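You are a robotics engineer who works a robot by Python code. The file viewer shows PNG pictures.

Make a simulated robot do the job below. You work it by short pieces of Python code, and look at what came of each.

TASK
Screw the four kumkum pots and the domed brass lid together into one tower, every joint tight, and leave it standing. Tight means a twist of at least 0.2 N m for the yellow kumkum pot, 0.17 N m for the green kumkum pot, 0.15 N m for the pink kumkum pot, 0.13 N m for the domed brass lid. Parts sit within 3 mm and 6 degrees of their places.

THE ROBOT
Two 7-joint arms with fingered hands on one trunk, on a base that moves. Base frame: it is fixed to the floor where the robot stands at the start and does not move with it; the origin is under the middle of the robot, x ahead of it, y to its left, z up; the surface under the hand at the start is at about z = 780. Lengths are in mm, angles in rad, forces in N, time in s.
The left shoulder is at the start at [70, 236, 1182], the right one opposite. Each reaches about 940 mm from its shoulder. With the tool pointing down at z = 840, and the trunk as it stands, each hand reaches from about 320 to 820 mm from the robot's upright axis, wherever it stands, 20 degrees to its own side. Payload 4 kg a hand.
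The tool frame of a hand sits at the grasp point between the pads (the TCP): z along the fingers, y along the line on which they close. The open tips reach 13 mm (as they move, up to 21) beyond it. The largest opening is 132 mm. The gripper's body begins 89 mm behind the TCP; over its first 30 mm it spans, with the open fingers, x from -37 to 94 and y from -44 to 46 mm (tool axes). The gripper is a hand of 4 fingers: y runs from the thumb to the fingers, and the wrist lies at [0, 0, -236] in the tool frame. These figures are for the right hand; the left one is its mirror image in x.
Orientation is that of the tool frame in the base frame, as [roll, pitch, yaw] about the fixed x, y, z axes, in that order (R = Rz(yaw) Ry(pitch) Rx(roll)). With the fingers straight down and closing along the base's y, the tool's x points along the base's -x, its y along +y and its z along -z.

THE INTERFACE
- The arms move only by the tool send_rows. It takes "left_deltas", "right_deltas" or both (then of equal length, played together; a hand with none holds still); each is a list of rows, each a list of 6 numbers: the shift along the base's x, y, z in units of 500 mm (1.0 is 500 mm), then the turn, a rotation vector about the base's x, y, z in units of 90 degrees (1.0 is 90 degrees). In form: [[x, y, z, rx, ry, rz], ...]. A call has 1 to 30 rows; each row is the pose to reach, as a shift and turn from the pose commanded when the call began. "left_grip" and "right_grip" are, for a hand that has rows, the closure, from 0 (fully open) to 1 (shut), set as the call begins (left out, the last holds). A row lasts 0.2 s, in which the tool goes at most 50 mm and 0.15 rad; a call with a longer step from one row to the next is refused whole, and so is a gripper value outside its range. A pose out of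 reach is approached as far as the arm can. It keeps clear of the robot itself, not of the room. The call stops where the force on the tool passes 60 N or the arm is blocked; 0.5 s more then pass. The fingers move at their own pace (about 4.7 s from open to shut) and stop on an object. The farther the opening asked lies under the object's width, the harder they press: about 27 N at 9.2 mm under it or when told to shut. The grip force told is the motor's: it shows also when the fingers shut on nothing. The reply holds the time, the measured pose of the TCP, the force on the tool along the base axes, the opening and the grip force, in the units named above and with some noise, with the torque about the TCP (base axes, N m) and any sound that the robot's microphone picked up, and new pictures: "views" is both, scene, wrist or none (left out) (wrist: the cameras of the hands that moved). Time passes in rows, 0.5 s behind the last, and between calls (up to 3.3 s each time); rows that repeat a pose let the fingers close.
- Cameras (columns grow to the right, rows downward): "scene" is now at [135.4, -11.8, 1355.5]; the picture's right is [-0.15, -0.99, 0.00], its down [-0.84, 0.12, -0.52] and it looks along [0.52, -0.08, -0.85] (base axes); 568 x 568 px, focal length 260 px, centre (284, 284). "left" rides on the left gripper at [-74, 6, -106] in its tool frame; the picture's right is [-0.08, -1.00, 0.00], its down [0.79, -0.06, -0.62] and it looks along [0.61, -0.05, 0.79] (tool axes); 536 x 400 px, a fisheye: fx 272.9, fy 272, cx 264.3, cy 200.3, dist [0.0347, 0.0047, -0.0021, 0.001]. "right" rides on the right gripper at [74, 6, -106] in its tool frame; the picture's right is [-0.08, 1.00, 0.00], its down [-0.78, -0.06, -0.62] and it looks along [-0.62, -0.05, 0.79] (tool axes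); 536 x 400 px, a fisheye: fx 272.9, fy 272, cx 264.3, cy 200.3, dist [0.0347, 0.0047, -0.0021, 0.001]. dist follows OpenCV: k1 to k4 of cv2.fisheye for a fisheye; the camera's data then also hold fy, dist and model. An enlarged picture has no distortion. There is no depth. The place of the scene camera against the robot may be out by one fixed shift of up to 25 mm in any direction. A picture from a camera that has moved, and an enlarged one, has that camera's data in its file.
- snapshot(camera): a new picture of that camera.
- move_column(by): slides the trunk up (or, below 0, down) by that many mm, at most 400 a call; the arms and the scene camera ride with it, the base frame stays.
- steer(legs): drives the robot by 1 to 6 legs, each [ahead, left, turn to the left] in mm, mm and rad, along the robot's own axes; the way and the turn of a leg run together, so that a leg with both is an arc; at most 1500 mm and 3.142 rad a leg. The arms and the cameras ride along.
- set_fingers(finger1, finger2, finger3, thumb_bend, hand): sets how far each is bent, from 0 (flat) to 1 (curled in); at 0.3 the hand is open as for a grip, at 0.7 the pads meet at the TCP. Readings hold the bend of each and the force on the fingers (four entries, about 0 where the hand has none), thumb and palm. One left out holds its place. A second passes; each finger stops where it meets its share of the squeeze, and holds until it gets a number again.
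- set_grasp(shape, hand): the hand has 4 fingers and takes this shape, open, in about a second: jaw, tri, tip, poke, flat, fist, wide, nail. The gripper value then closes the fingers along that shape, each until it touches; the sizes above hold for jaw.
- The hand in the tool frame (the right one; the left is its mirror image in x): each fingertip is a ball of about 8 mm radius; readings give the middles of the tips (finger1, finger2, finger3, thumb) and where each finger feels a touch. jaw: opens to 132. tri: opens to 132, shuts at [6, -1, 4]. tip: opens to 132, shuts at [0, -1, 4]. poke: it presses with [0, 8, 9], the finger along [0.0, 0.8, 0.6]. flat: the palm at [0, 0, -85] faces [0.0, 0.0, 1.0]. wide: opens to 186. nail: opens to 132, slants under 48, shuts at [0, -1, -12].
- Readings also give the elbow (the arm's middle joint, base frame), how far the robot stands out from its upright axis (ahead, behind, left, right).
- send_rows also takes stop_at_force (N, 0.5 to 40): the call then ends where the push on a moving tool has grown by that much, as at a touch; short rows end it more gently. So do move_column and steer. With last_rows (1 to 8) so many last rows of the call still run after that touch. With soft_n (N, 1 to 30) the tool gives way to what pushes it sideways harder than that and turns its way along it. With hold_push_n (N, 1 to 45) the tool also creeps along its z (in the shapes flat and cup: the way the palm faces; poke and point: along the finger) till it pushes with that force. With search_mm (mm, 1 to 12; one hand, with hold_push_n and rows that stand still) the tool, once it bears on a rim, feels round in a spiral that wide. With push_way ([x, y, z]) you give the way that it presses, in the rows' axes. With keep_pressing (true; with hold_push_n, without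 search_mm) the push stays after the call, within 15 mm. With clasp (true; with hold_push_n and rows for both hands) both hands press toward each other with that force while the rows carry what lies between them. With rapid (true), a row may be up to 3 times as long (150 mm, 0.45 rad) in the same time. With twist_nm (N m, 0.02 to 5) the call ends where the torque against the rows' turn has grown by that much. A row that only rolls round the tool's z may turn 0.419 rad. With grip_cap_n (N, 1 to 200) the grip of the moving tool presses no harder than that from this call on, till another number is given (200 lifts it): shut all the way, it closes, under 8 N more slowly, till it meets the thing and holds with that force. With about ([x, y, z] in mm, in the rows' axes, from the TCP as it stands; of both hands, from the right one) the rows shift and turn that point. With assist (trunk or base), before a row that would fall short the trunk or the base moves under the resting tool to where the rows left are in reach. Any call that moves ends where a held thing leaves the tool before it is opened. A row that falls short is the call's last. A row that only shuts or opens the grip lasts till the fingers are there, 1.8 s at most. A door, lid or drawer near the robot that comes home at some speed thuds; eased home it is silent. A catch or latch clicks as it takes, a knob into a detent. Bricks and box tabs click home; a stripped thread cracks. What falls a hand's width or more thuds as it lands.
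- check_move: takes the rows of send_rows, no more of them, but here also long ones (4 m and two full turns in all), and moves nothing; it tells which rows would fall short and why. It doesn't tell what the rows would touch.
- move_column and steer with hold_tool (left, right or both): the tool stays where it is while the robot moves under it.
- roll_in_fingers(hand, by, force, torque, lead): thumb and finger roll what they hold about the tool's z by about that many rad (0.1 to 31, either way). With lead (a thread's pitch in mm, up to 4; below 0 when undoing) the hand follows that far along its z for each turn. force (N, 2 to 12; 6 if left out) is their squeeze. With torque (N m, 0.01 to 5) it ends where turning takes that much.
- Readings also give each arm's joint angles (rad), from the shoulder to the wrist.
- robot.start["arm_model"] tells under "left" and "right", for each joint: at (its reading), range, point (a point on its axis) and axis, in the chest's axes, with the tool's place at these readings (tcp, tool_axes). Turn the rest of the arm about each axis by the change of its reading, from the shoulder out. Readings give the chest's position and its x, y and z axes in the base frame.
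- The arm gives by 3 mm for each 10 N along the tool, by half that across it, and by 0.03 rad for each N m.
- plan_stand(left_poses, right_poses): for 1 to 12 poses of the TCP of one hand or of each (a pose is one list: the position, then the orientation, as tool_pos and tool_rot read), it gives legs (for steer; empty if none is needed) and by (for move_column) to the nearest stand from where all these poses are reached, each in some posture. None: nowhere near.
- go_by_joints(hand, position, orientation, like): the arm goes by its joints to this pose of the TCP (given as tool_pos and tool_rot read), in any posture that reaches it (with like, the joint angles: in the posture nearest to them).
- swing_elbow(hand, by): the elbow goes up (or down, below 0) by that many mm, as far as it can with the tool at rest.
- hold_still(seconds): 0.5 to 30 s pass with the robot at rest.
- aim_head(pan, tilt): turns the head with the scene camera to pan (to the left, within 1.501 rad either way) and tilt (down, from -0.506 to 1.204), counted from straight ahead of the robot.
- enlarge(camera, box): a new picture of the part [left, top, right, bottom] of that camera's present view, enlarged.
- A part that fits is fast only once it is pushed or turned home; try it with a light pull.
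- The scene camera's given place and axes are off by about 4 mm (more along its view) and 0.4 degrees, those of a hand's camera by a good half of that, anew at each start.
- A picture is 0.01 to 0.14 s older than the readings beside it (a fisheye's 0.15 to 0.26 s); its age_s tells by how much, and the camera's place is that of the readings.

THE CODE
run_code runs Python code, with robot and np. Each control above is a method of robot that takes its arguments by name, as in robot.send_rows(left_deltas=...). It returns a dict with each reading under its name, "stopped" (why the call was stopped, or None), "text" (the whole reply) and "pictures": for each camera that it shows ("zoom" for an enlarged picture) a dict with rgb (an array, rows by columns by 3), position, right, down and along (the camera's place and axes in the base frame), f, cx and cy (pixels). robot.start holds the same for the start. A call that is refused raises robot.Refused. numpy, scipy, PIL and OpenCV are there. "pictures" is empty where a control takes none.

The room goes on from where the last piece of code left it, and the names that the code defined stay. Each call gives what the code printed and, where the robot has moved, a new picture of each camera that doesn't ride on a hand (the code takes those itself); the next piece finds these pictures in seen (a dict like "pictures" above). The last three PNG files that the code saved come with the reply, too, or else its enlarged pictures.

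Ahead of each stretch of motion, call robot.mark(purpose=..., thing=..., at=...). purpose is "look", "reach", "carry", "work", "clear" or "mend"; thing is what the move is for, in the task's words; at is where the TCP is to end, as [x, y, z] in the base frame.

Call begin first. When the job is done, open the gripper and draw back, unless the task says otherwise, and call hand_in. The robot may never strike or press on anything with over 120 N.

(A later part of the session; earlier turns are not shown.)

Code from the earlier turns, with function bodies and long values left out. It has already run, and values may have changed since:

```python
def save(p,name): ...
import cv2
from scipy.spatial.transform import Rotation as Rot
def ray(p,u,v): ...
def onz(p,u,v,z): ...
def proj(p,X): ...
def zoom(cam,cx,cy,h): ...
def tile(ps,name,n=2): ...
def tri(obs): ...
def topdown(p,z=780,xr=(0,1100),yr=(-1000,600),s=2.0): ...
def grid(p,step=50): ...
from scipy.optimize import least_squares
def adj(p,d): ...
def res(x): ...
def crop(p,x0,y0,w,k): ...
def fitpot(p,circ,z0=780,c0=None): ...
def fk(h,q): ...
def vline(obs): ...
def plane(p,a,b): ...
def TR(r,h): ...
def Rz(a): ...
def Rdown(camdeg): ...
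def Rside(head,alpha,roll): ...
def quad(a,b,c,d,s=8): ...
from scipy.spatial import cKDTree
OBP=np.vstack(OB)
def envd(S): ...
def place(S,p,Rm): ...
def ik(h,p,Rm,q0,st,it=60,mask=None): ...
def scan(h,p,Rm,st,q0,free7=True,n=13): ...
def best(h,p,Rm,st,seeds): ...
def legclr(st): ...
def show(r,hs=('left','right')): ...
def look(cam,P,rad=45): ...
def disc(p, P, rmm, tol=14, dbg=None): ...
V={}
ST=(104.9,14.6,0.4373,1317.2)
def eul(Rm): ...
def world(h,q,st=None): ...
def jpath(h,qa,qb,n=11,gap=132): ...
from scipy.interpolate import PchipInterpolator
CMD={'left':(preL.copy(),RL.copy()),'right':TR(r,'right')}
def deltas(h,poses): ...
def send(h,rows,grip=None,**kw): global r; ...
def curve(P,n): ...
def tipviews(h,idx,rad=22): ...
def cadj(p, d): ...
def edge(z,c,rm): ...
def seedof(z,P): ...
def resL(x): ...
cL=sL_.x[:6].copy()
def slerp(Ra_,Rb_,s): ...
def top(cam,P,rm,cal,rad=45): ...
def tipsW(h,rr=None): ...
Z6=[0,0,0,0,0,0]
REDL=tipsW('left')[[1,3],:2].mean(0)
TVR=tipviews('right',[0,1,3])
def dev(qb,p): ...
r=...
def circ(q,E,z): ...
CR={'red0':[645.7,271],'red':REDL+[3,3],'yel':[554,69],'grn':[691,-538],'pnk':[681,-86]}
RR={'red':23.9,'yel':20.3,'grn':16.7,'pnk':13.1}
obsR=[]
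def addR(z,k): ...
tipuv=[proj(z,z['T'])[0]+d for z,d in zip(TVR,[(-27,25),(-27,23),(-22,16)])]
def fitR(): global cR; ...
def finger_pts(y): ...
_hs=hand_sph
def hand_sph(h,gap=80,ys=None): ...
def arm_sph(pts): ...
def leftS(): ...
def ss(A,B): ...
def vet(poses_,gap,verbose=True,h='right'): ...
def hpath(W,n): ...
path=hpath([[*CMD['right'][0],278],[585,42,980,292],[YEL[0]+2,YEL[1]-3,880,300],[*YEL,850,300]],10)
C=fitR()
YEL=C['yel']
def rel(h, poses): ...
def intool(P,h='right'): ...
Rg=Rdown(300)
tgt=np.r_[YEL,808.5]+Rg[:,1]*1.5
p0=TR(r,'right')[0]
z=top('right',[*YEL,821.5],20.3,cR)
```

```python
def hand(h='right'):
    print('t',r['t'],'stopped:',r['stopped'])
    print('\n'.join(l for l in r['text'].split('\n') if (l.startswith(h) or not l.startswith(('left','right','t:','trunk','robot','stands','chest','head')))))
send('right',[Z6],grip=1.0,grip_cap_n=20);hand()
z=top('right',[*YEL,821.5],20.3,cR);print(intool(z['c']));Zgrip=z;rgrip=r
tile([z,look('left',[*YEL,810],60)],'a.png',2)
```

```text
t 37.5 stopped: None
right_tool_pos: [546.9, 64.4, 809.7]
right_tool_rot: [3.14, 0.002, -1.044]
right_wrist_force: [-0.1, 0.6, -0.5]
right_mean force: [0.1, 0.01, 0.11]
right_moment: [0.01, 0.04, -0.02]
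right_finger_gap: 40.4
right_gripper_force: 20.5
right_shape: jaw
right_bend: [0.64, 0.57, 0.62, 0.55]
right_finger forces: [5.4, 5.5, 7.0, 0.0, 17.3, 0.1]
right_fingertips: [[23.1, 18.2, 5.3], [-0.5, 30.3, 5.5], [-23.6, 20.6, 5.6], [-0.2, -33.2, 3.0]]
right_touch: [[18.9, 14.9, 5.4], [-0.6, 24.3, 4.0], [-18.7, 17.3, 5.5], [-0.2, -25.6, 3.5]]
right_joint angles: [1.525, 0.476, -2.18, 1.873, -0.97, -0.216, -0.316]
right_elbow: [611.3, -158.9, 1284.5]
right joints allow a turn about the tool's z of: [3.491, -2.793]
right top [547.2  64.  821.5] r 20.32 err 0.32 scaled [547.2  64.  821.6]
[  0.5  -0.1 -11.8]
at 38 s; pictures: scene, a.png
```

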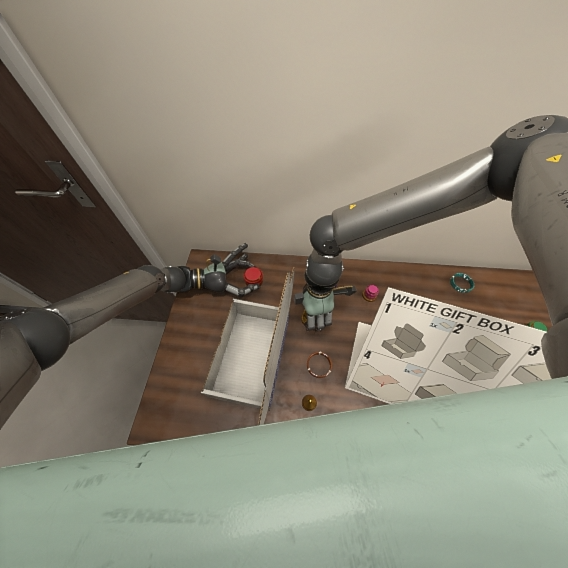

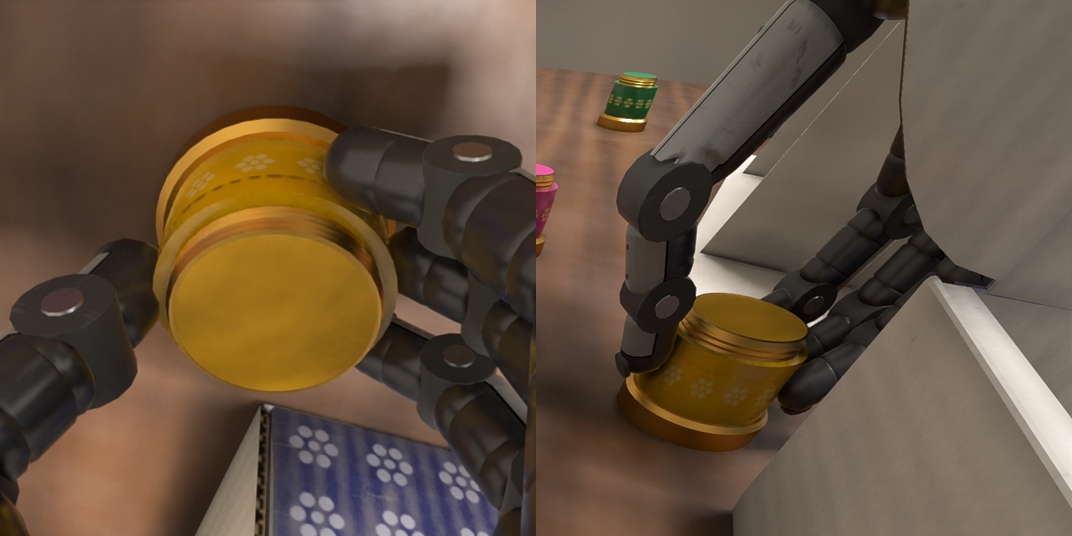

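```python
REDR=C['red'].copy();CMD['right']=TR(r,'right');p0=CMD['right'][0]
path=hpath([[*p0,300],[553,56,845,302],[610,32,878,345],[672,72,885,395],[680,150,885,420],[650,230,880,426],[*REDR,860,426]],20)
vet(path,50)
vet([(np.r_[REDR,842],Rdown(a)) for a in range(426,95,-15)],50)
```

```text
[548.  62. 822.] hd 300 env 14 arm 33 left 152 [ 1.55  0.49 -2.17  1.89 -0.99 -0.2  -0.31] 
[550.  59. 836.] hd 301 env 18 arm 37 left 158 [ 1.58  0.51 -2.17  1.92 -1.   -0.18 -0.32] 
[555.  54. 848.] hd 303 env 23 arm 44 left 165 [ 1.61  0.53 -2.17  1.94 -1.02 -0.17 -0.35] 
[567.  47. 860.] hd 311 env 35 arm 58 left 172 [ 1.65  0.55 -2.19  1.95 -1.01 -0.13 -0.51] 
[585.  38. 870.] hd 326 env 45 arm 79 left 178 [ 1.7   0.58 -2.22  1.94 -0.99 -0.09 -0.81] 
[607.  32. 877.] hd 342 env 54 arm 92 left 182 [ 1.75  0.59 -2.26  1.9  -0.96 -0.04 -1.14] 
[628.  36. 881.] hd 358 env 58 arm 109 left 180 [ 1.78  0.56 -2.3   1.84 -0.94  0.02 -1.46] 
[653.  49. 884.] hd 16 env 47 arm 100 left 174 [ 1.8   0.5  -2.34  1.74 -0.9   0.1  -1.8 ] 
[670.  67. 885.] hd 32 env 27 arm 79 left 166 [ 1.81  0.43 -2.37  1.65 -0.86  0.16 -2.07] 
[675.  87. 885.] hd 43 env 22 arm 70 left 154 [ 1.81  0.37 -2.39  1.6  -0.84  0.21 -2.24] 
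[678. 113. 885.] hd 52 env 20 arm 61 left 137 [ 1.8   0.29 -2.4   1.53 -0.82  0.25 -2.37] 
[680. 139. 885.] hd 58 env 18 arm 54 left 120 [ 1.79  0.22 -2.4   1.46 -0.81  0.3  -2.46] 
[679. 163. 885.] hd 61 env 17 arm 50 left 105 [ 1.78  0.16 -2.4   1.39 -0.81  0.34 -2.5 ] 
[672. 185. 884.] hd 64 env 21 arm 52 left 89 [ 1.77  0.1  -2.4   1.34 -0.81  0.36 -2.51] 
[663. 206. 883.] hd 65 env 28 arm 57 left 75 [ 1.75  0.05 -2.39  1.3  -0.82  0.37 -2.52] 
[653. 224. 881.] hd 66 env 34 arm 62 left 65 [ 1.74 -0.   -2.38  1.27 -0.82  0.39 -2.51] 
[645. 239. 878.] hd 66 env 39 arm 67 left 58 [ 1.72 -0.04 -2.37  1.23 -0.83  0.39 -2.5 ] 
[636. 252. 872.] hd 66 env 45 arm 73 left 49 [ 1.7  -0.08 -2.37  1.2  -0.83  0.4  -2.48] 
[628. 262. 866.] hd 66 env 50 arm 79 left 38 [ 1.68 -0.11 -2.37  1.17 -0.84  0.4  -2.47] 
[621. 270. 860.] hd 66 env 55 arm 84 left 31 [ 1.67 -0.13 -2.37  1.14 -0.84  0.4  -2.47] 
every row is in reach
[621. 270. 842.] hd 66 env 55 arm 84 left 19 [ 1.67 -0.18 -2.49  1.13 -0.71  0.44 -2.38] 
[621. 270. 842.] hd 51 env 42 arm 84 left 22 [ 1.64 -0.16 -2.43  1.12 -0.78  0.41 -2.18] 
[621. 270. 842.] hd 36 env 33 arm 84 left 20 [ 1.62 -0.14 -2.36  1.1  -0.85  0.38 -1.97] 
[621. 270. 842.] hd 21 env 30 arm 84 left 17 [ 1.59 -0.12 -2.3   1.08 -0.91  0.34 -1.77] 
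[621. 270. 842.] hd 6 env 32 arm 84 left 13 [ 1.56 -0.1  -2.23  1.06 -0.97  0.3  -1.56] 
[621. 270. 842.] hd 351 env 37 arm 84 left 13 [ 1.53 -0.09 -2.17  1.04 -1.03  0.25 -1.34] 
[621. 270. 842.] hd 336 env 47 arm 84 left 14 [ 1.5  -0.07 -2.1   1.02 -1.08  0.21 -1.13] 
[621. 270. 842.] hd 321 env 50 arm 84 left 13 [ 1.47 -0.06 -2.04  1.   -1.12  0.16 -0.91] 
[621. 270. 842.] hd 306 env 47 arm 84 left 12 [ 1.44 -0.05 -1.98  0.98 -1.17  0.12 -0.68] 
[621. 270. 842.] hd 291 env 47 arm 84 left 13 [ 1.42 -0.04 -1.92  0.96 -1.2   0.07 -0.46] 
[621. 270. 842.] hd 276 env 50 arm 84 left 15 [ 1.39 -0.04 -1.86  0.94 -1.24  0.02 -0.23] 
[621. 270. 842.] hd 261 env 45 arm 82 left 16 [ 1.37 -0.03 -1.81  0.93 -1.27 -0.03  0.  ] 
[621. 270. 842.] hd 246 env 46 arm 78 left 12 [ 1.34 -0.03 -1.75  0.91 -1.3  -0.07  0.24] 
[621. 270. 842.] hd 231 env 49 arm 75 left 12 [ 1.32 -0.03 -1.7   0.9  -1.32 -0.12  0.47] 
[621. 270. 842.] hd 216 env 55 arm 72 left 10 [ 1.3  -0.03 -1.65  0.88 -1.35 -0.17  0.71] 
[621. 270. 842.] hd 201 env 64 arm 69 left 7 [ 1.28 -0.02 -1.6   0.87 -1.37 -0.21  0.95] 
[621. 270. 842.] hd 186 env 71 arm 66 left 9 [ 1.26 -0.02 -1.55  0.86 -1.39 -0.26  1.19] 
[621. 270. 842.] hd 171 env 72 arm 63 left 11 [ 1.24 -0.03 -1.5   0.84 -1.4  -0.3   1.43] 
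[621. 270. 842.] hd 156 env 66 arm 61 left 8 [ 1.22 -0.03 -1.45  0.83 -1.42 -0.34  1.67] 
[621. 270. 842.] hd 141 env 60 arm 59 left 8 [ 1.2  -0.03 -1.4   0.82 -1.44 -0.39  1.91] 
[621. 270. 842.] hd 126 env 59 arm 56 left 10 [ 1.18 -0.03 -1.36  0.81 -1.45 -0.43  2.16] 
[621. 270. 842.] hd 111 env 54 arm 54 left 11 [ 1.17 -0.03 -1.32  0.8  -1.46 -0.47  2.4 ] 
[621. 270. 842.] hd 96 env 51 arm 54 left 11 [ 1.16 -0.03 -1.31  0.8  -1.47 -0.48  2.66] 
right hand would fall short: row 22 (row 22: joint 3, 7 at its end (1 is at the shoulder); short by 1.0 mm and 0.07 rad; another posture of the arm reaches the last pose; with assist the robot looks for a place from which the rows are in reach)
at 38 s; pictures: scene
```

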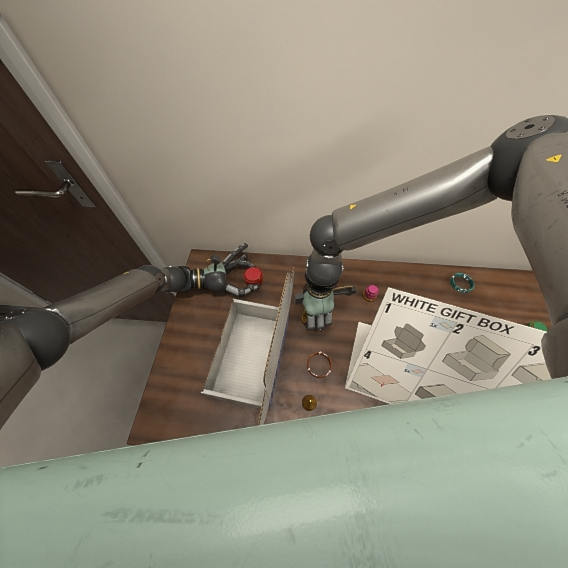

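```python
def hpath(W,vmax=38,wmax=8.0):
    W=np.array(W,float);sc=np.array([1/vmax]*3+[1/wmax])
    d=np.r_[0,np.cumsum(np.linalg.norm(np.diff(W*sc,axis=0),axis=1))];f=PchipInterpolator(d/d[-1],W)
    s=np.linspace(0,1,600);D=np.diff(f(s)*sc,axis=0);L=np.r_[0,np.cumsum(np.maximum(np.linalg.norm(D[:,:3],axis=1),abs(D[:,3])))]
    n=1
    while True:
        w=np.minimum(1,np.minimum(np.arange(1,n+1),np.arange(n,0,-1))*0.3)
        if w.sum()>=L[-1]:break
        n+=1
    return [(x[:3],Rdown(x[3])) for x in f(np.interp(np.cumsum(w)/w.sum()*L[-1],L,s))]
path=hpath([[*p0,300],[553,56,845,304],[610,32,878,345],[676,72,885,393],[685,150,885,420],[652,232,878,428],[*REDR,858,428]])
print(len(path));vet(path,50)
robot.mark(purpose='carry',thing='yellow kumkum pot',at=[*REDR.round(),849])
send('right',rel('right',path));hand()
z=top('right',TR(r,'right')[0]+[0,0,12],20.3,cR,60);print(intool(z['c']))
zl=cadj(look('left',[*REDL,825],50),cL);zs=look('scene',[*(REDL+8),830],60)
tile([z,zl,zs],'a.png',3)
```

```text
22
[548.  62. 821.] hd 301 env 14 arm 33 left 151 [ 1.55  0.49 -2.18  1.89 -0.98 -0.2  -0.33] 
[552.  57. 842.] hd 303 env 20 arm 40 left 160 [ 1.6   0.51 -2.17  1.93 -1.01 -0.17 -0.35] 
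[562.  49. 857.] hd 310 env 32 arm 53 left 168 [ 1.64  0.54 -2.18  1.95 -1.01 -0.14 -0.49] 
[573.  43. 865.] hd 318 env 39 arm 66 left 174 [ 1.68  0.56 -2.2   1.95 -1.   -0.11 -0.65] 
[584.  38. 871.] hd 326 env 45 arm 78 left 178 [ 1.71  0.58 -2.22  1.94 -0.99 -0.09 -0.81] 
[595.  34. 874.] hd 334 env 50 arm 87 left 180 [ 1.73  0.59 -2.24  1.93 -0.98 -0.06 -0.97] 
[606.  32. 877.] hd 342 env 54 arm 92 left 182 [ 1.75  0.59 -2.26  1.9  -0.96 -0.04 -1.13] 
[617.  33. 879.] hd 350 env 57 arm 99 left 182 [ 1.77  0.58 -2.28  1.88 -0.95 -0.01 -1.29] 
[629.  36. 881.] hd 358 env 59 arm 109 left 181 [ 1.78  0.56 -2.3   1.84 -0.93  0.02 -1.45] 
[642.  41. 882.] hd 5 env 60 arm 112 left 179 [ 1.79  0.54 -2.32  1.79 -0.92  0.06 -1.6 ] 
[654.  48. 884.] hd 13 env 46 arm 98 left 176 [ 1.8   0.51 -2.33  1.74 -0.9   0.1  -1.75] 
[665.  57. 884.] hd 21 env 33 arm 86 left 172 [ 1.8   0.47 -2.35  1.69 -0.88  0.13 -1.89] 
[673.  67. 885.] hd 29 env 23 arm 76 left 167 [ 1.81  0.44 -2.37  1.64 -0.86  0.17 -2.03] 
[678.  78. 885.] hd 37 env 19 arm 69 left 161 [ 1.81  0.39 -2.39  1.61 -0.84  0.2  -2.15] 
[681.  95. 885.] hd 45 env 16 arm 62 left 150 [ 1.81  0.34 -2.4   1.56 -0.83  0.23 -2.27] 
[684. 118. 885.] hd 53 env 14 arm 55 left 136 [ 1.8   0.27 -2.41  1.5  -0.81  0.28 -2.38] 
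[685. 151. 885.] hd 60 env 12 arm 47 left 115 [ 1.79  0.18 -2.42  1.4  -0.8   0.33 -2.49] 
[675. 187. 883.] hd 65 env 19 arm 49 left 89 [ 1.77  0.09 -2.41  1.33 -0.8   0.37 -2.53] 
[659. 220. 880.] hd 68 env 31 arm 58 left 67 [ 1.74  0.   -2.4   1.26 -0.8   0.4  -2.54] 
[641. 248. 873.] hd 68 env 43 arm 69 left 52 [ 1.71 -0.07 -2.39  1.2  -0.81  0.41 -2.52] 
[628. 263. 863.] hd 68 env 52 arm 78 left 39 [ 1.68 -0.12 -2.39  1.16 -0.82  0.41 -2.5 ] 
[621. 270. 858.] hd 68 env 58 arm 84 left 32 [ 1.67 -0.14 -2.39  1.14 -0.82  0.41 -2.49] 
every row is in reach
t 43.1 stopped: None
right_tool_pos: [622.3, 268.7, 858.0]
right_tool_rot: [-3.139, -0.001, 1.184]
right_wrist_force: [-0.1, 0.3, -0.9]
right_moment: [-0.02, -0.01, -0.01]
right_finger_gap: 40.0
right_gripper_force: 20.4
right_shape: jaw
right_bend: [0.64, 0.57, 0.62, 0.55]
right_finger forces: [5.4, 5.7, 7.1, 0.1, 17.7, 0.1]
right_fingertips: [[23.1, 18.2, 5.3], [-0.5, 30.3, 5.5], [-23.6, 20.6, 5.6], [-0.2, -33.2, 3.0]]
right_touch: [[18.3, 15.8, 5.1], [0.1, 24.8, 5.3], [-19.1, 17.3, 4.9], [-0.5, -25.3, 2.4]]
right_joint angles: [1.604, -0.077, -2.22, 1.119, -0.979, 0.298, -2.613]
right_elbow: [554.0, 21.2, 1311.0]
right joints allow a turn about the tool's z of: [5.934, -0.698]
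right top [595.5 240.4 870. ] r 39.80 err 0.32 scaled [626.8 286.8 915.3]
[-36.4 -14.2 -12. ]
at 43 s; pictures: scene, a.png
```

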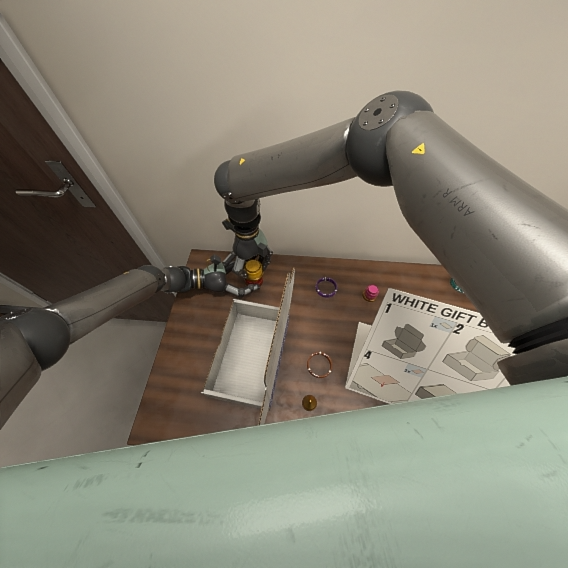

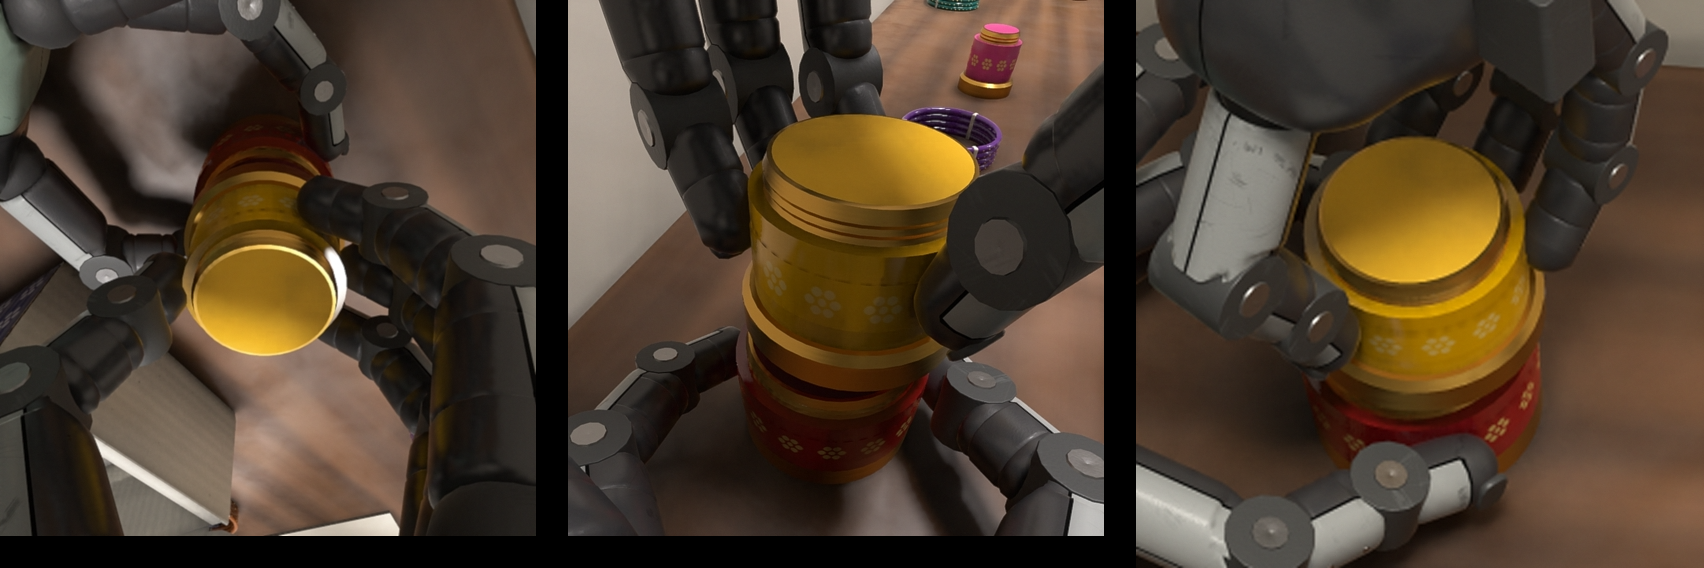

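```python
from scipy.ndimage import map_coordinates
def disc(p,P,rmm,tol=None):
    im=cv2.GaussianBlur(np.asarray(p['rgb']).astype(np.float32),(0,0),1.0);c=np.array(P,float);rad=rmm
    for it,w in enumerate((0.6,0.25,0.12)):
        E=[]
        for a in np.linspace(0,2*np.pi,64,endpoint=False):
            d=np.array([np.cos(a),np.sin(a),0]);A,B=proj(p,[c+d*rad*(1-w),c+d*rad*(1+w)]);n=max(16,int(np.linalg.norm(B-A)*4))
            uv=A+np.outer(np.linspace(0,1,n),B-A);st=np.linalg.norm(B-A)/n
            col=np.stack([map_coordinates(im[:,:,k],[uv[:,1]-.5,uv[:,0]-.5],order=1,mode='nearest') for k in range(3)],1)
            g=np.r_[[0]*3,np.linalg.norm(col[6:]-col[:-6],axis=1)/(6*st),[0]*3];i=np.argmax(g>(tol or 3.0))
            if i>0:
                while i<n-1 and g[i+1]>=g[i]:i+=1
                E.append(uv[i])
        E=np.array(E);W=np.array([onz(p,u,v,c[2])[:2] for u,v in E]);bst=None;rg=np.random.default_rng(0)
        for _ in range(200):
            w3=W[rg.choice(len(W),3,replace=False)]
            try:s=np.linalg.solve(np.c_[2*w3,np.ones(3)],(w3**2).sum(1))
            except Exception:continue
            q=np.sqrt(s[2]+s[:2]@s[:2]);sc=np.exp(-((np.hypot(*(W-s[:2]).T)-q)/0.25)**2).sum()*(abs(q/rmm-1)<0.15)
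            if bst is None or sc>bst[0]:bst=(sc,[*s[:2],q])
        s=least_squares(lambda x:np.hypot(*(W-x[:2]).T)-x[2],bst[1],loss='cauchy',f_scale=0.15);c[:2]=s.x[:2];rad=s.x[2]
    return c,rad,np.median(abs(s.fun)),E[abs(s.fun)<0.5]
PROF={'red':[(29,0),(29,33.5),(24.6,40)],'yel':[(29,0),(29,8.2),(25.4,33.5),(21.2,40)],'grn':[(25.5,0),(25.5,8.2),(22,33.5),(17.7,40)],'pnk':[(22,0),(22,8.2),(18.5,33.5),(14.3,40)],'lid':[(18.4,0),(18.4,8.2),(16.4,10.6),(4.6,32),(1.2,38.4)]}
def overlay(z,items):
    im=z['rgb'].copy();t=np.linspace(0,2*np.pi,70)
    for k,B in items:
        for rr_,hh in PROF[k]:
            for u,v in proj(z,np.array(B)+np.c_[rr_*np.cos(t),rr_*np.sin(t),np.full(70,hh)]): cv2.circle(im,(int(u),int(v)),0,(0,255,255),-1)
    for u,v in z.get('E',[]): cv2.circle(im,(int(u),int(v)),1,(0,0,255),-1)
    return im
pT=TR(r,'right')[0]+[0,0,11]
zl=top('left',pT+[2,0,0],20.3,cL,55);zs=top('scene',pT+[10,8,0],20.35,np.zeros(6),55);zr=top('right',pT,20.3,cR,55);print(intool(zr['c']))
offS=np.array([632.7,279.8,820])-np.array([624.0,269.8,820])
zs2=dict(zs);zs2['position']=zs['position']-offS
Y,er=tri([(zl,*proj(zl,zl['c'])[0]),(zs2,*proj(zs,zs['c'])[0])]);print(Y,er)
tile([cv2.resize(overlay(zl,[('red',[624,269.8,780]),('yel',Y-[0,0,40])]),None,fx=1.7,fy=1.7),cv2.resize(overlay(zs2,[('red',[624,269.8,780]),('yel',Y-[0,0,40])]),None,fx=1.6,fy=1.6)],'a.png',2)
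```

```text
left top [620.9 267.2 869. ] r 20.02 err 0.29 scaled [621.4 266.1 868.5]
scene top [630.3 275.8 869. ] r 20.32 err 0.21 scaled [630.9 276.1 868. ]
right top [623.5 268.5 869. ] r 19.98 err 0.12 scaled [623.  267.4 867.5]
[  0.3   1.2 -11. ]
[621.6 265.9 868.5] [0.2 0.2]
at 43 s; pictures: a.png
```

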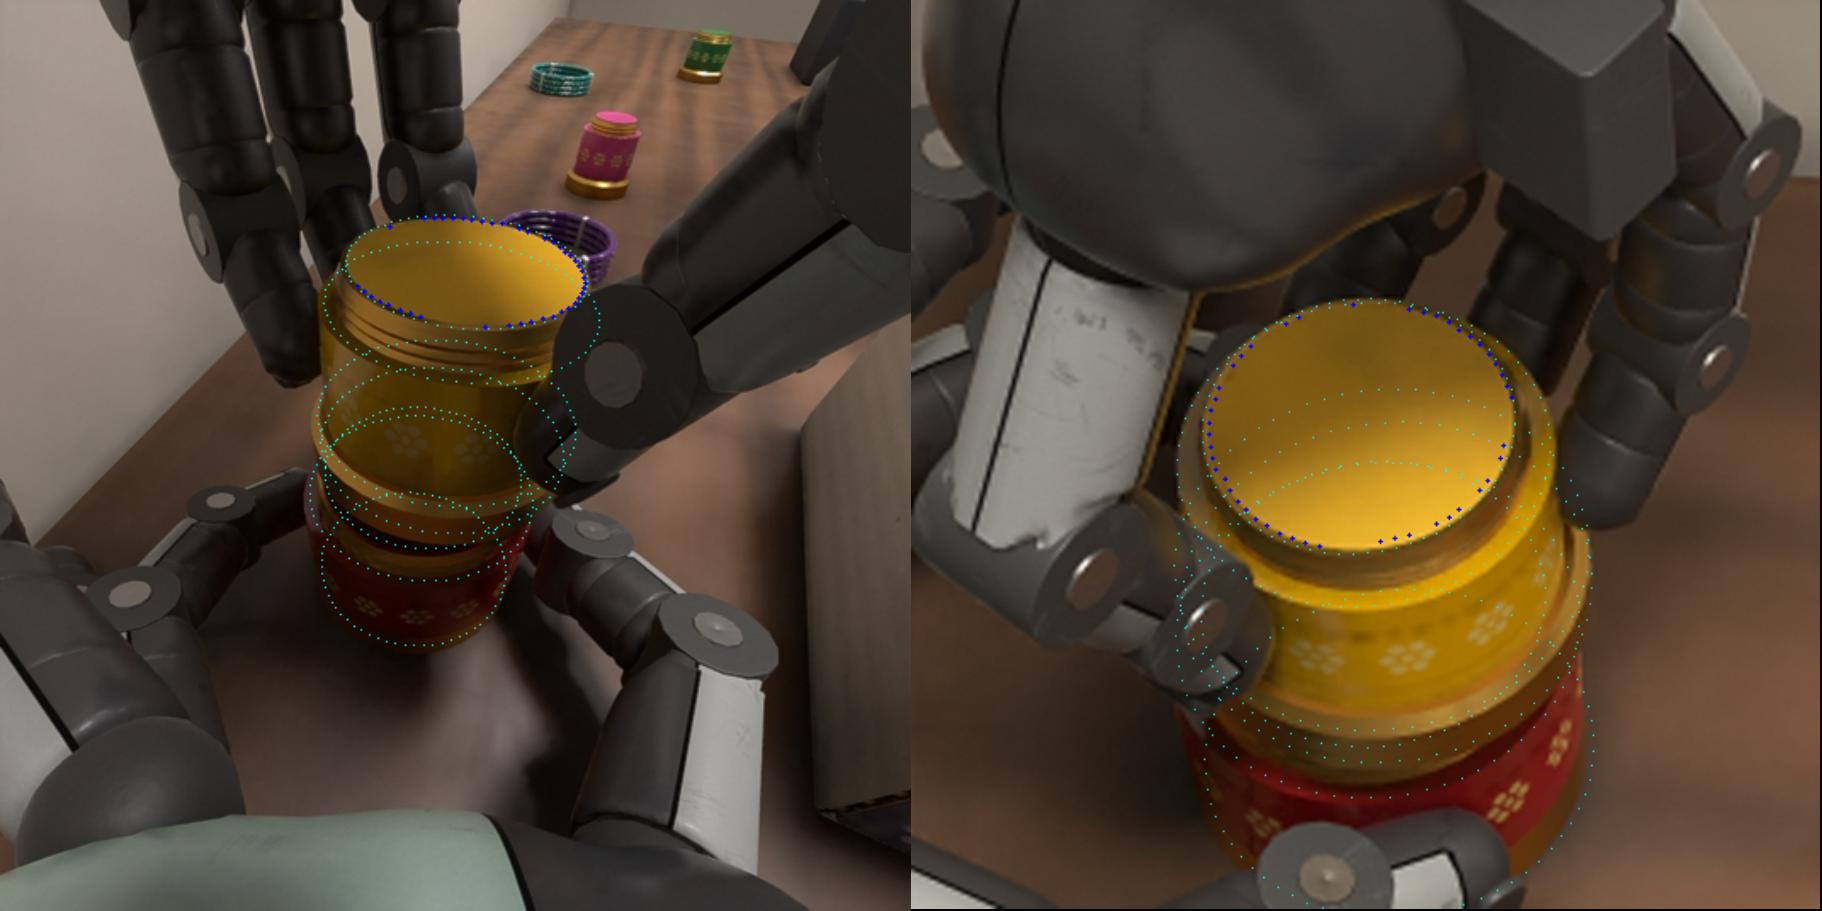

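```python
def up(z,k=1.6,g=0.6):
    q=dict(z);im=(255*(z['rgb']/255.)**g).astype(np.uint8);q['rgb']=cv2.resize(im,None,fx=k,fy=k,interpolation=cv2.INTER_CUBIC);q['f']=z['f']*k;q['cx']=z['cx']*k;q['cy']=z['cy']*k;q.pop('E',None);return q
def sadj(z):
    q=dict(z);q['position']=z['position']-offS;return q
A1=up(cadj(look('left',[623,269,815],42),cL));A2=up(sadj(look('scene',[631,278,825],45)));A3=up(cadj(look('right',[622,269,830],45),cR))
save(A1,'a.png');save(A2,'b.png');save(A3,'c.png')
```

```text
at 43 s; pictures: a.png, b.png, c.png
```

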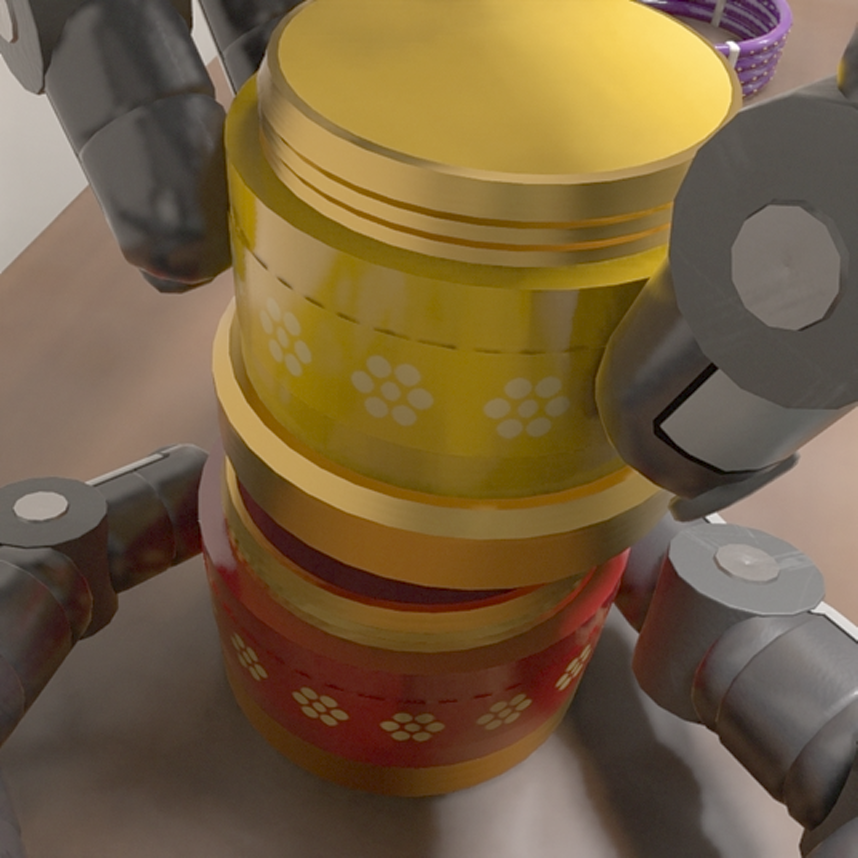

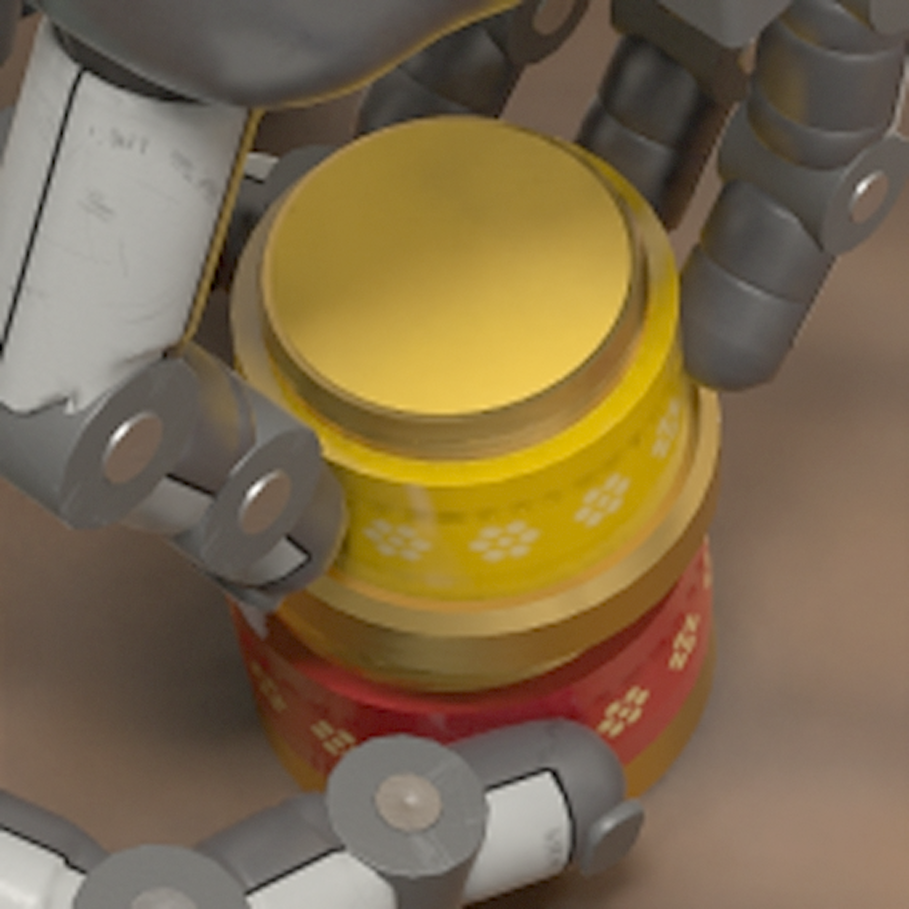

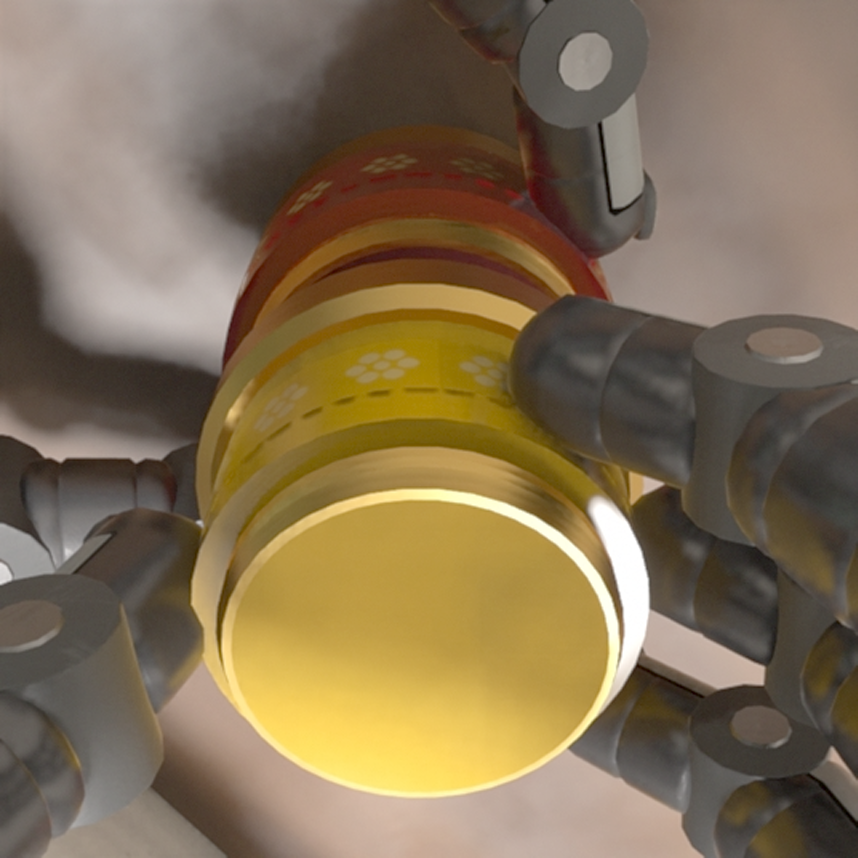

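```python
def fit2(obs,B0,verbose=True):
    # obs: (camera index, picture, pot index, radius, height, points); each camera but the first gets a free shift
    nc=max(o[0] for o in obs)+1;n=len(B0)
    def f(x):
        o=[]
        for ci,z,k,rad,hh,pts in obs:
            B=x[5*k:5*k+3];a=np.array([x[5*k+3],x[5*k+4],1]);a/=np.linalg.norm(a);c=B+a*hh
            org=z['position']+(x[5*n+3*(ci-1):5*n+3*ci] if ci else 0)
            for u,v in pts:
                d=ray(z,u,v);P=org+d*((c-org)@a)/(d@a);o.append((np.linalg.norm(P-c)-rad)/0.3)
        return np.r_[o,x[5*n:]/3,np.ravel([x[5*k+3:5*k+5] for k in range(n)])/0.03]
    s=least_squares(f,np.r_[np.ravel([[*b,0,0] for b in B0]),np.zeros(3*(nc-1))],loss='soft_l1')
    X=s.x[:5*n].reshape(n,5)
    if verbose:print(X,s.x[5*n:].reshape(-1,3),'rms',np.std(s.fun)*0.3)
    return X
obs=[(0,A1,0,29,0,[(232,690),(280,755),(340,787),(405,797),(480,781),(540,742),(572,700)]),
(0,A1,0,29,33.5,[(199,505),(210,560),(270,628),(350,663),(430,672),(510,658),(580,622),(620,575)]),
(0,A1,0,23.7,40,[(240,490),(270,545),(340,589),(420,604),(480,600)]),
(0,A1,1,29,0,[(232,465),(280,523),(350,565),(430,586),(500,589),(580,574),(630,549)]),
(0,A1,1,29,8.2,[(212,365),(232,425),(300,492),(400,531),(490,538),(580,527),(650,497)]),
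(0,A1,1,25.4,33.5,[(224,135),(250,190),(330,247),(430,280),(530,290),(630,283)]),
(0,A1,1,21.2,40,[(266,52),(300,103),(380,150),(470,175),(570,184),(660,170),(741,98)]),
(1,A2,0,29,0,[(265,725),(300,783),(650,785),(690,735),(712,670)]),
(1,A2,0,29,33.5,[(255,625),(300,673),(370,705),(450,713),(530,698)]),
(1,A2,1,29,8.2,[(310,590),(380,625),(460,636),(550,620),(630,578),(695,505),(720,430)]),
(1,A2,1,25.4,33.5,[(230,310),(245,375),(350,467),(440,484),(540,467),(620,415),(670,335),(678,280),(650,205)]),
(1,A2,1,21.2,40,[(262,285),(295,365),(360,410),(440,423),(530,403),(605,345),(641,255),(610,170),(540,128),(465,114),(370,133),(295,195)]),
(2,A3,0,29,0,[(290,188),(350,143),(425,125),(490,135),(520,148)]),
(2,A3,0,29,33.5,[(224,350),(255,275),(330,208),(420,186),(500,200),(590,268)]),
(2,A3,0,23.7,40,[(335,268),(380,252),(420,248),(470,253),(520,272)]),
(2,A3,1,29,8.2,[(196,480),(215,395),(270,328),(350,291),(420,283),(500,298),(641,480)]),
(2,A3,1,25.4,33.5,[(191,590),(215,520),(290,450),(420,418),(530,440),(620,510),(649,600)]),
(2,A3,1,21.2,40,[(222,650),(255,560),(330,505),(420,489),(520,510),(590,565),(621,650),(590,725),(510,781),(420,797),(320,777),(250,722)])]
X=fit2(obs,[[624,270,780],[621.6,266,828.5]])
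neck=X[0,:3]+40*np.r_[X[0,3:],1];print('neck',neck,'yellow bottom',X[1,:3],'shift',neck-X[1,:3])
```

```text
[[622.9388 273.5544 783.0506  -0.0073   0.0019]
 [620.4286 269.9861 829.6188   0.008   -0.0241]] [[ 5.7548  6.8165 -9.1586]
 [-2.626   1.0312  1.2194]] rms 0.36441672760107346
neck [622.6465 273.6305 823.0506] yellow bottom [620.4286 269.9861 829.6188] shift [ 2.2179  3.6444 -6.5682]
at 43 s; pictures: none, as the robot has not moved
```

```python
def mv(*ds): return [[d[0]/500,d[1]/500,d[2]/500,0,0,0] for d in ds]
def brief():
    p,Rm=TR(r,'right')
    print('t',r['t'],'stopped:',r['stopped'])
    print(' R',p,'hd %.1f'%(np.degrees(np.arctan2(Rm[1,0],Rm[0,0]))%360),'z',Rm[:2,2].round(3),'F',r['right_wrist_force'],r.get('right_mean force'),'M',r['right_moment'],'ff',r['right_finger forces'],'q',r['right_joint angles'])
    print(' L',r['left_tool_pos'],'F',r['left_wrist_force'],r.get('left_mean force'),'M',r['left_moment'],'ff',r['left_finger forces'])
    x=[l for l in r['text'].split('\n') if not l.startswith(('left_','right_','t:','trunk','robot','stands','chest','head'))]
    print(' ',x)
pH=TR(r,'right')[0]
send('right',mv((1.5,2.5,-2),(2.3,3.8,-4.5),*[(2.3,3.8,-6-k) for k in range(12)]),stop_at_force=4);brief();print(TR(r,'right')[0]-pH)
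def views(zc=825,name='a.png',rad=48):
    global A1,A2,A3
    A1=up(cadj(look('left',[623,269,zc-10],rad),cL),1.0);A2=up(sadj(look('scene',[631,278,zc],rad+5)),1.0);A3=up(cadj(look('right',[623,271,zc],rad),cR),1.0)
    tile([A1,A2,A3],name,3)
views()
```

```text
t 45.6 stopped: stopped in row 10 (right hand): the force on the tool changed by as much as was asked; the commanded pose now lies on the row's line, as far along as the tool got
 R [624.5 274.6 847.7] hd 67.7 z [ 0.001 -0.001] F [-0.1, -0.6, 0.5] None M [-0.02, -0.06, 0.05] ff [4.9, 5.1, 7.4, 0.0, 15.6, 0.1] q [1.581, -0.105, -2.234, 1.066, -0.972, 0.307, -2.621]
 L [624.0, 274.6, 804.8] F [0.0, 0.8, 0.5] None M [0.04, -0.03, -0.03] ff [0.0, 19.1, 0.6, 0.0, 19.6, 0.0]
  ["right joints allow a turn about the tool's z of: [6.109, -0.524]", "stopped in row 10 (right hand): the force on the tool changed by as much as was asked; the commanded pose now lies on the row's line, as far along as the tool got"]
[  2.2   5.9 -10.3]
at 46 s; pictures: scene, a.png
```

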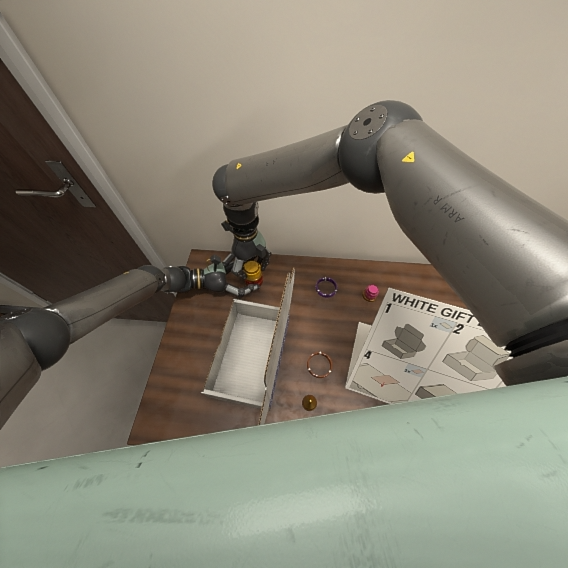

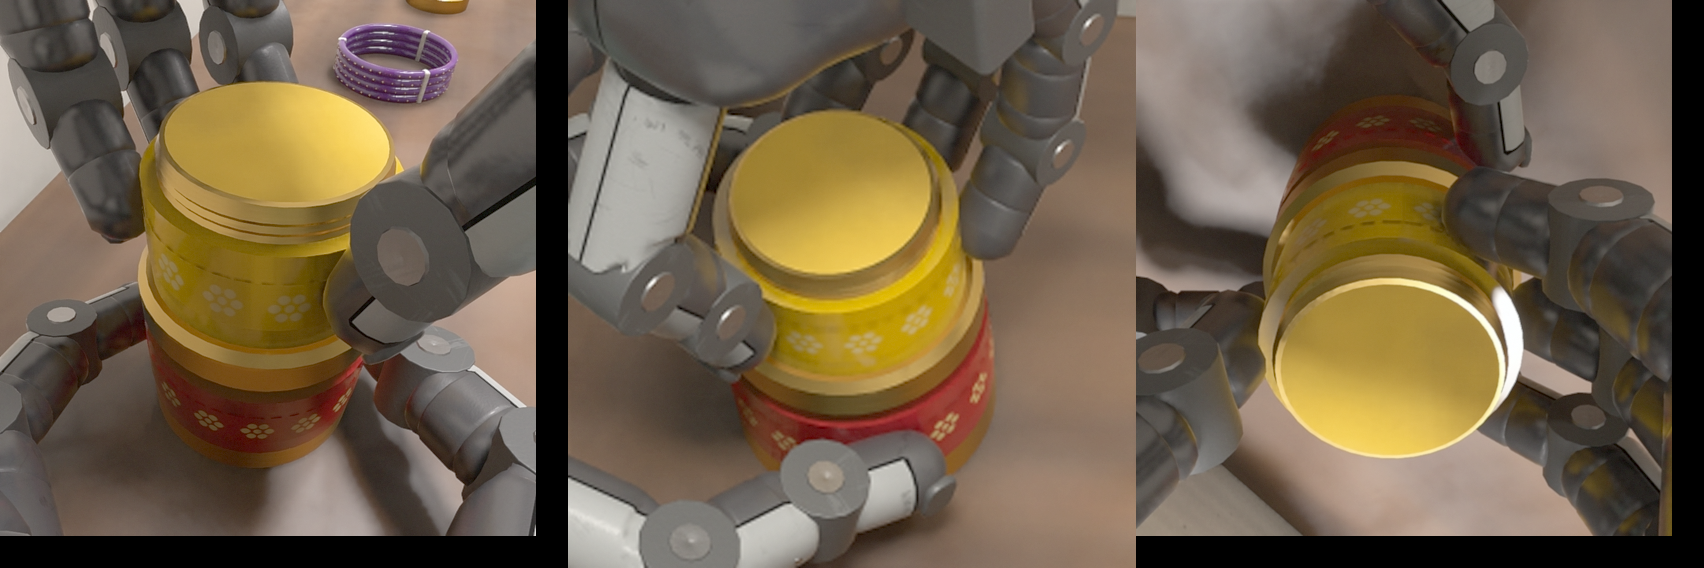

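```python
def toppos(rm,dz=11,P=None):
    pT=TR(r,'right')[0]+[0,0,dz] if P is None else np.array(P,float)
    zl=top('left',pT+[0,-2,0],rm,cL,50);zs=sadj(top('scene',pT+[9,7,0],rm,np.zeros(6),50))
    Y,er=tri([(zl,*proj(zl,zl['c'])[0]),(zs,*proj(zs,zs['c']-offS)[0])]);print('top at',Y,er);return Y,zl,zs
Y,zl,zs=toppos(20.3)
B1=up(cadj(look('left',[623,269,812],36),cL),1.7);save(B1,'a.png')
```

```text
left top [624.7 269.4 858.7] r 21.19 err 0.07 scaled [623.1 272.9 860.8]
scene top [632.4 281.3 858.7] r 20.59 err 0.12 scaled [626.8 278.2 867.6]
top at [623.6 271.1 859.5] [0.3 0.3]
at 46 s; pictures: a.png
```

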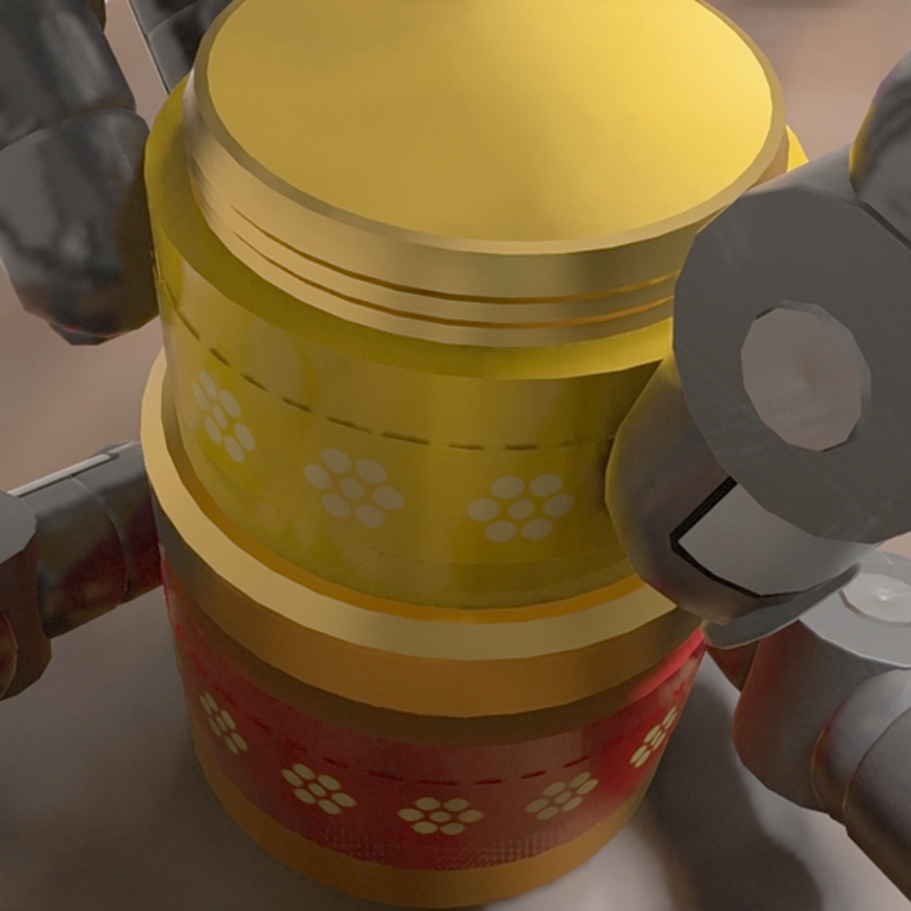

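```python
def turn(deg,step=8.0,twist=0.15,push=4,about=None,**kw):
    n=int(np.ceil(abs(deg)/step));rows=[[0,0,0,0,0,-deg*(i+1)/n/90] for i in range(n)]
    if twist: kw['twist_nm']=twist
    if push: kw['hold_push_n']=push
    if about is not None: kw['about']=[float(x) for x in about]
    send('right',rows,**kw);brief()
robot.mark(purpose='work',thing='yellow kumkum pot',at=[624,274,843])
turn(160,8,0.15,4);views()
```

```text
t 50.0 stopped: None
 R [623.4 272.6 847.9] hd 267.5 z [-0.004 -0.007] F [-1.7, -2.0, 4.2] None M [0.05, 0.12, 0.08] ff [7.4, 6.3, 8.6, 0.0, 17.9, 0.0] q [1.302, -0.031, -1.618, 0.871, -1.372, -0.18, -0.199]
 L [624.1, 275.0, 803.8] F [3.1, 2.8, 0.2] None M [0.03, -0.04, -0.01] ff [0.0, 20.6, 0.4, 0.1, 18.0, 0.0]
  ["right joints allow a turn about the tool's z of: [3.316, -3.316]"]
at 50 s; pictures: scene, a.png
```

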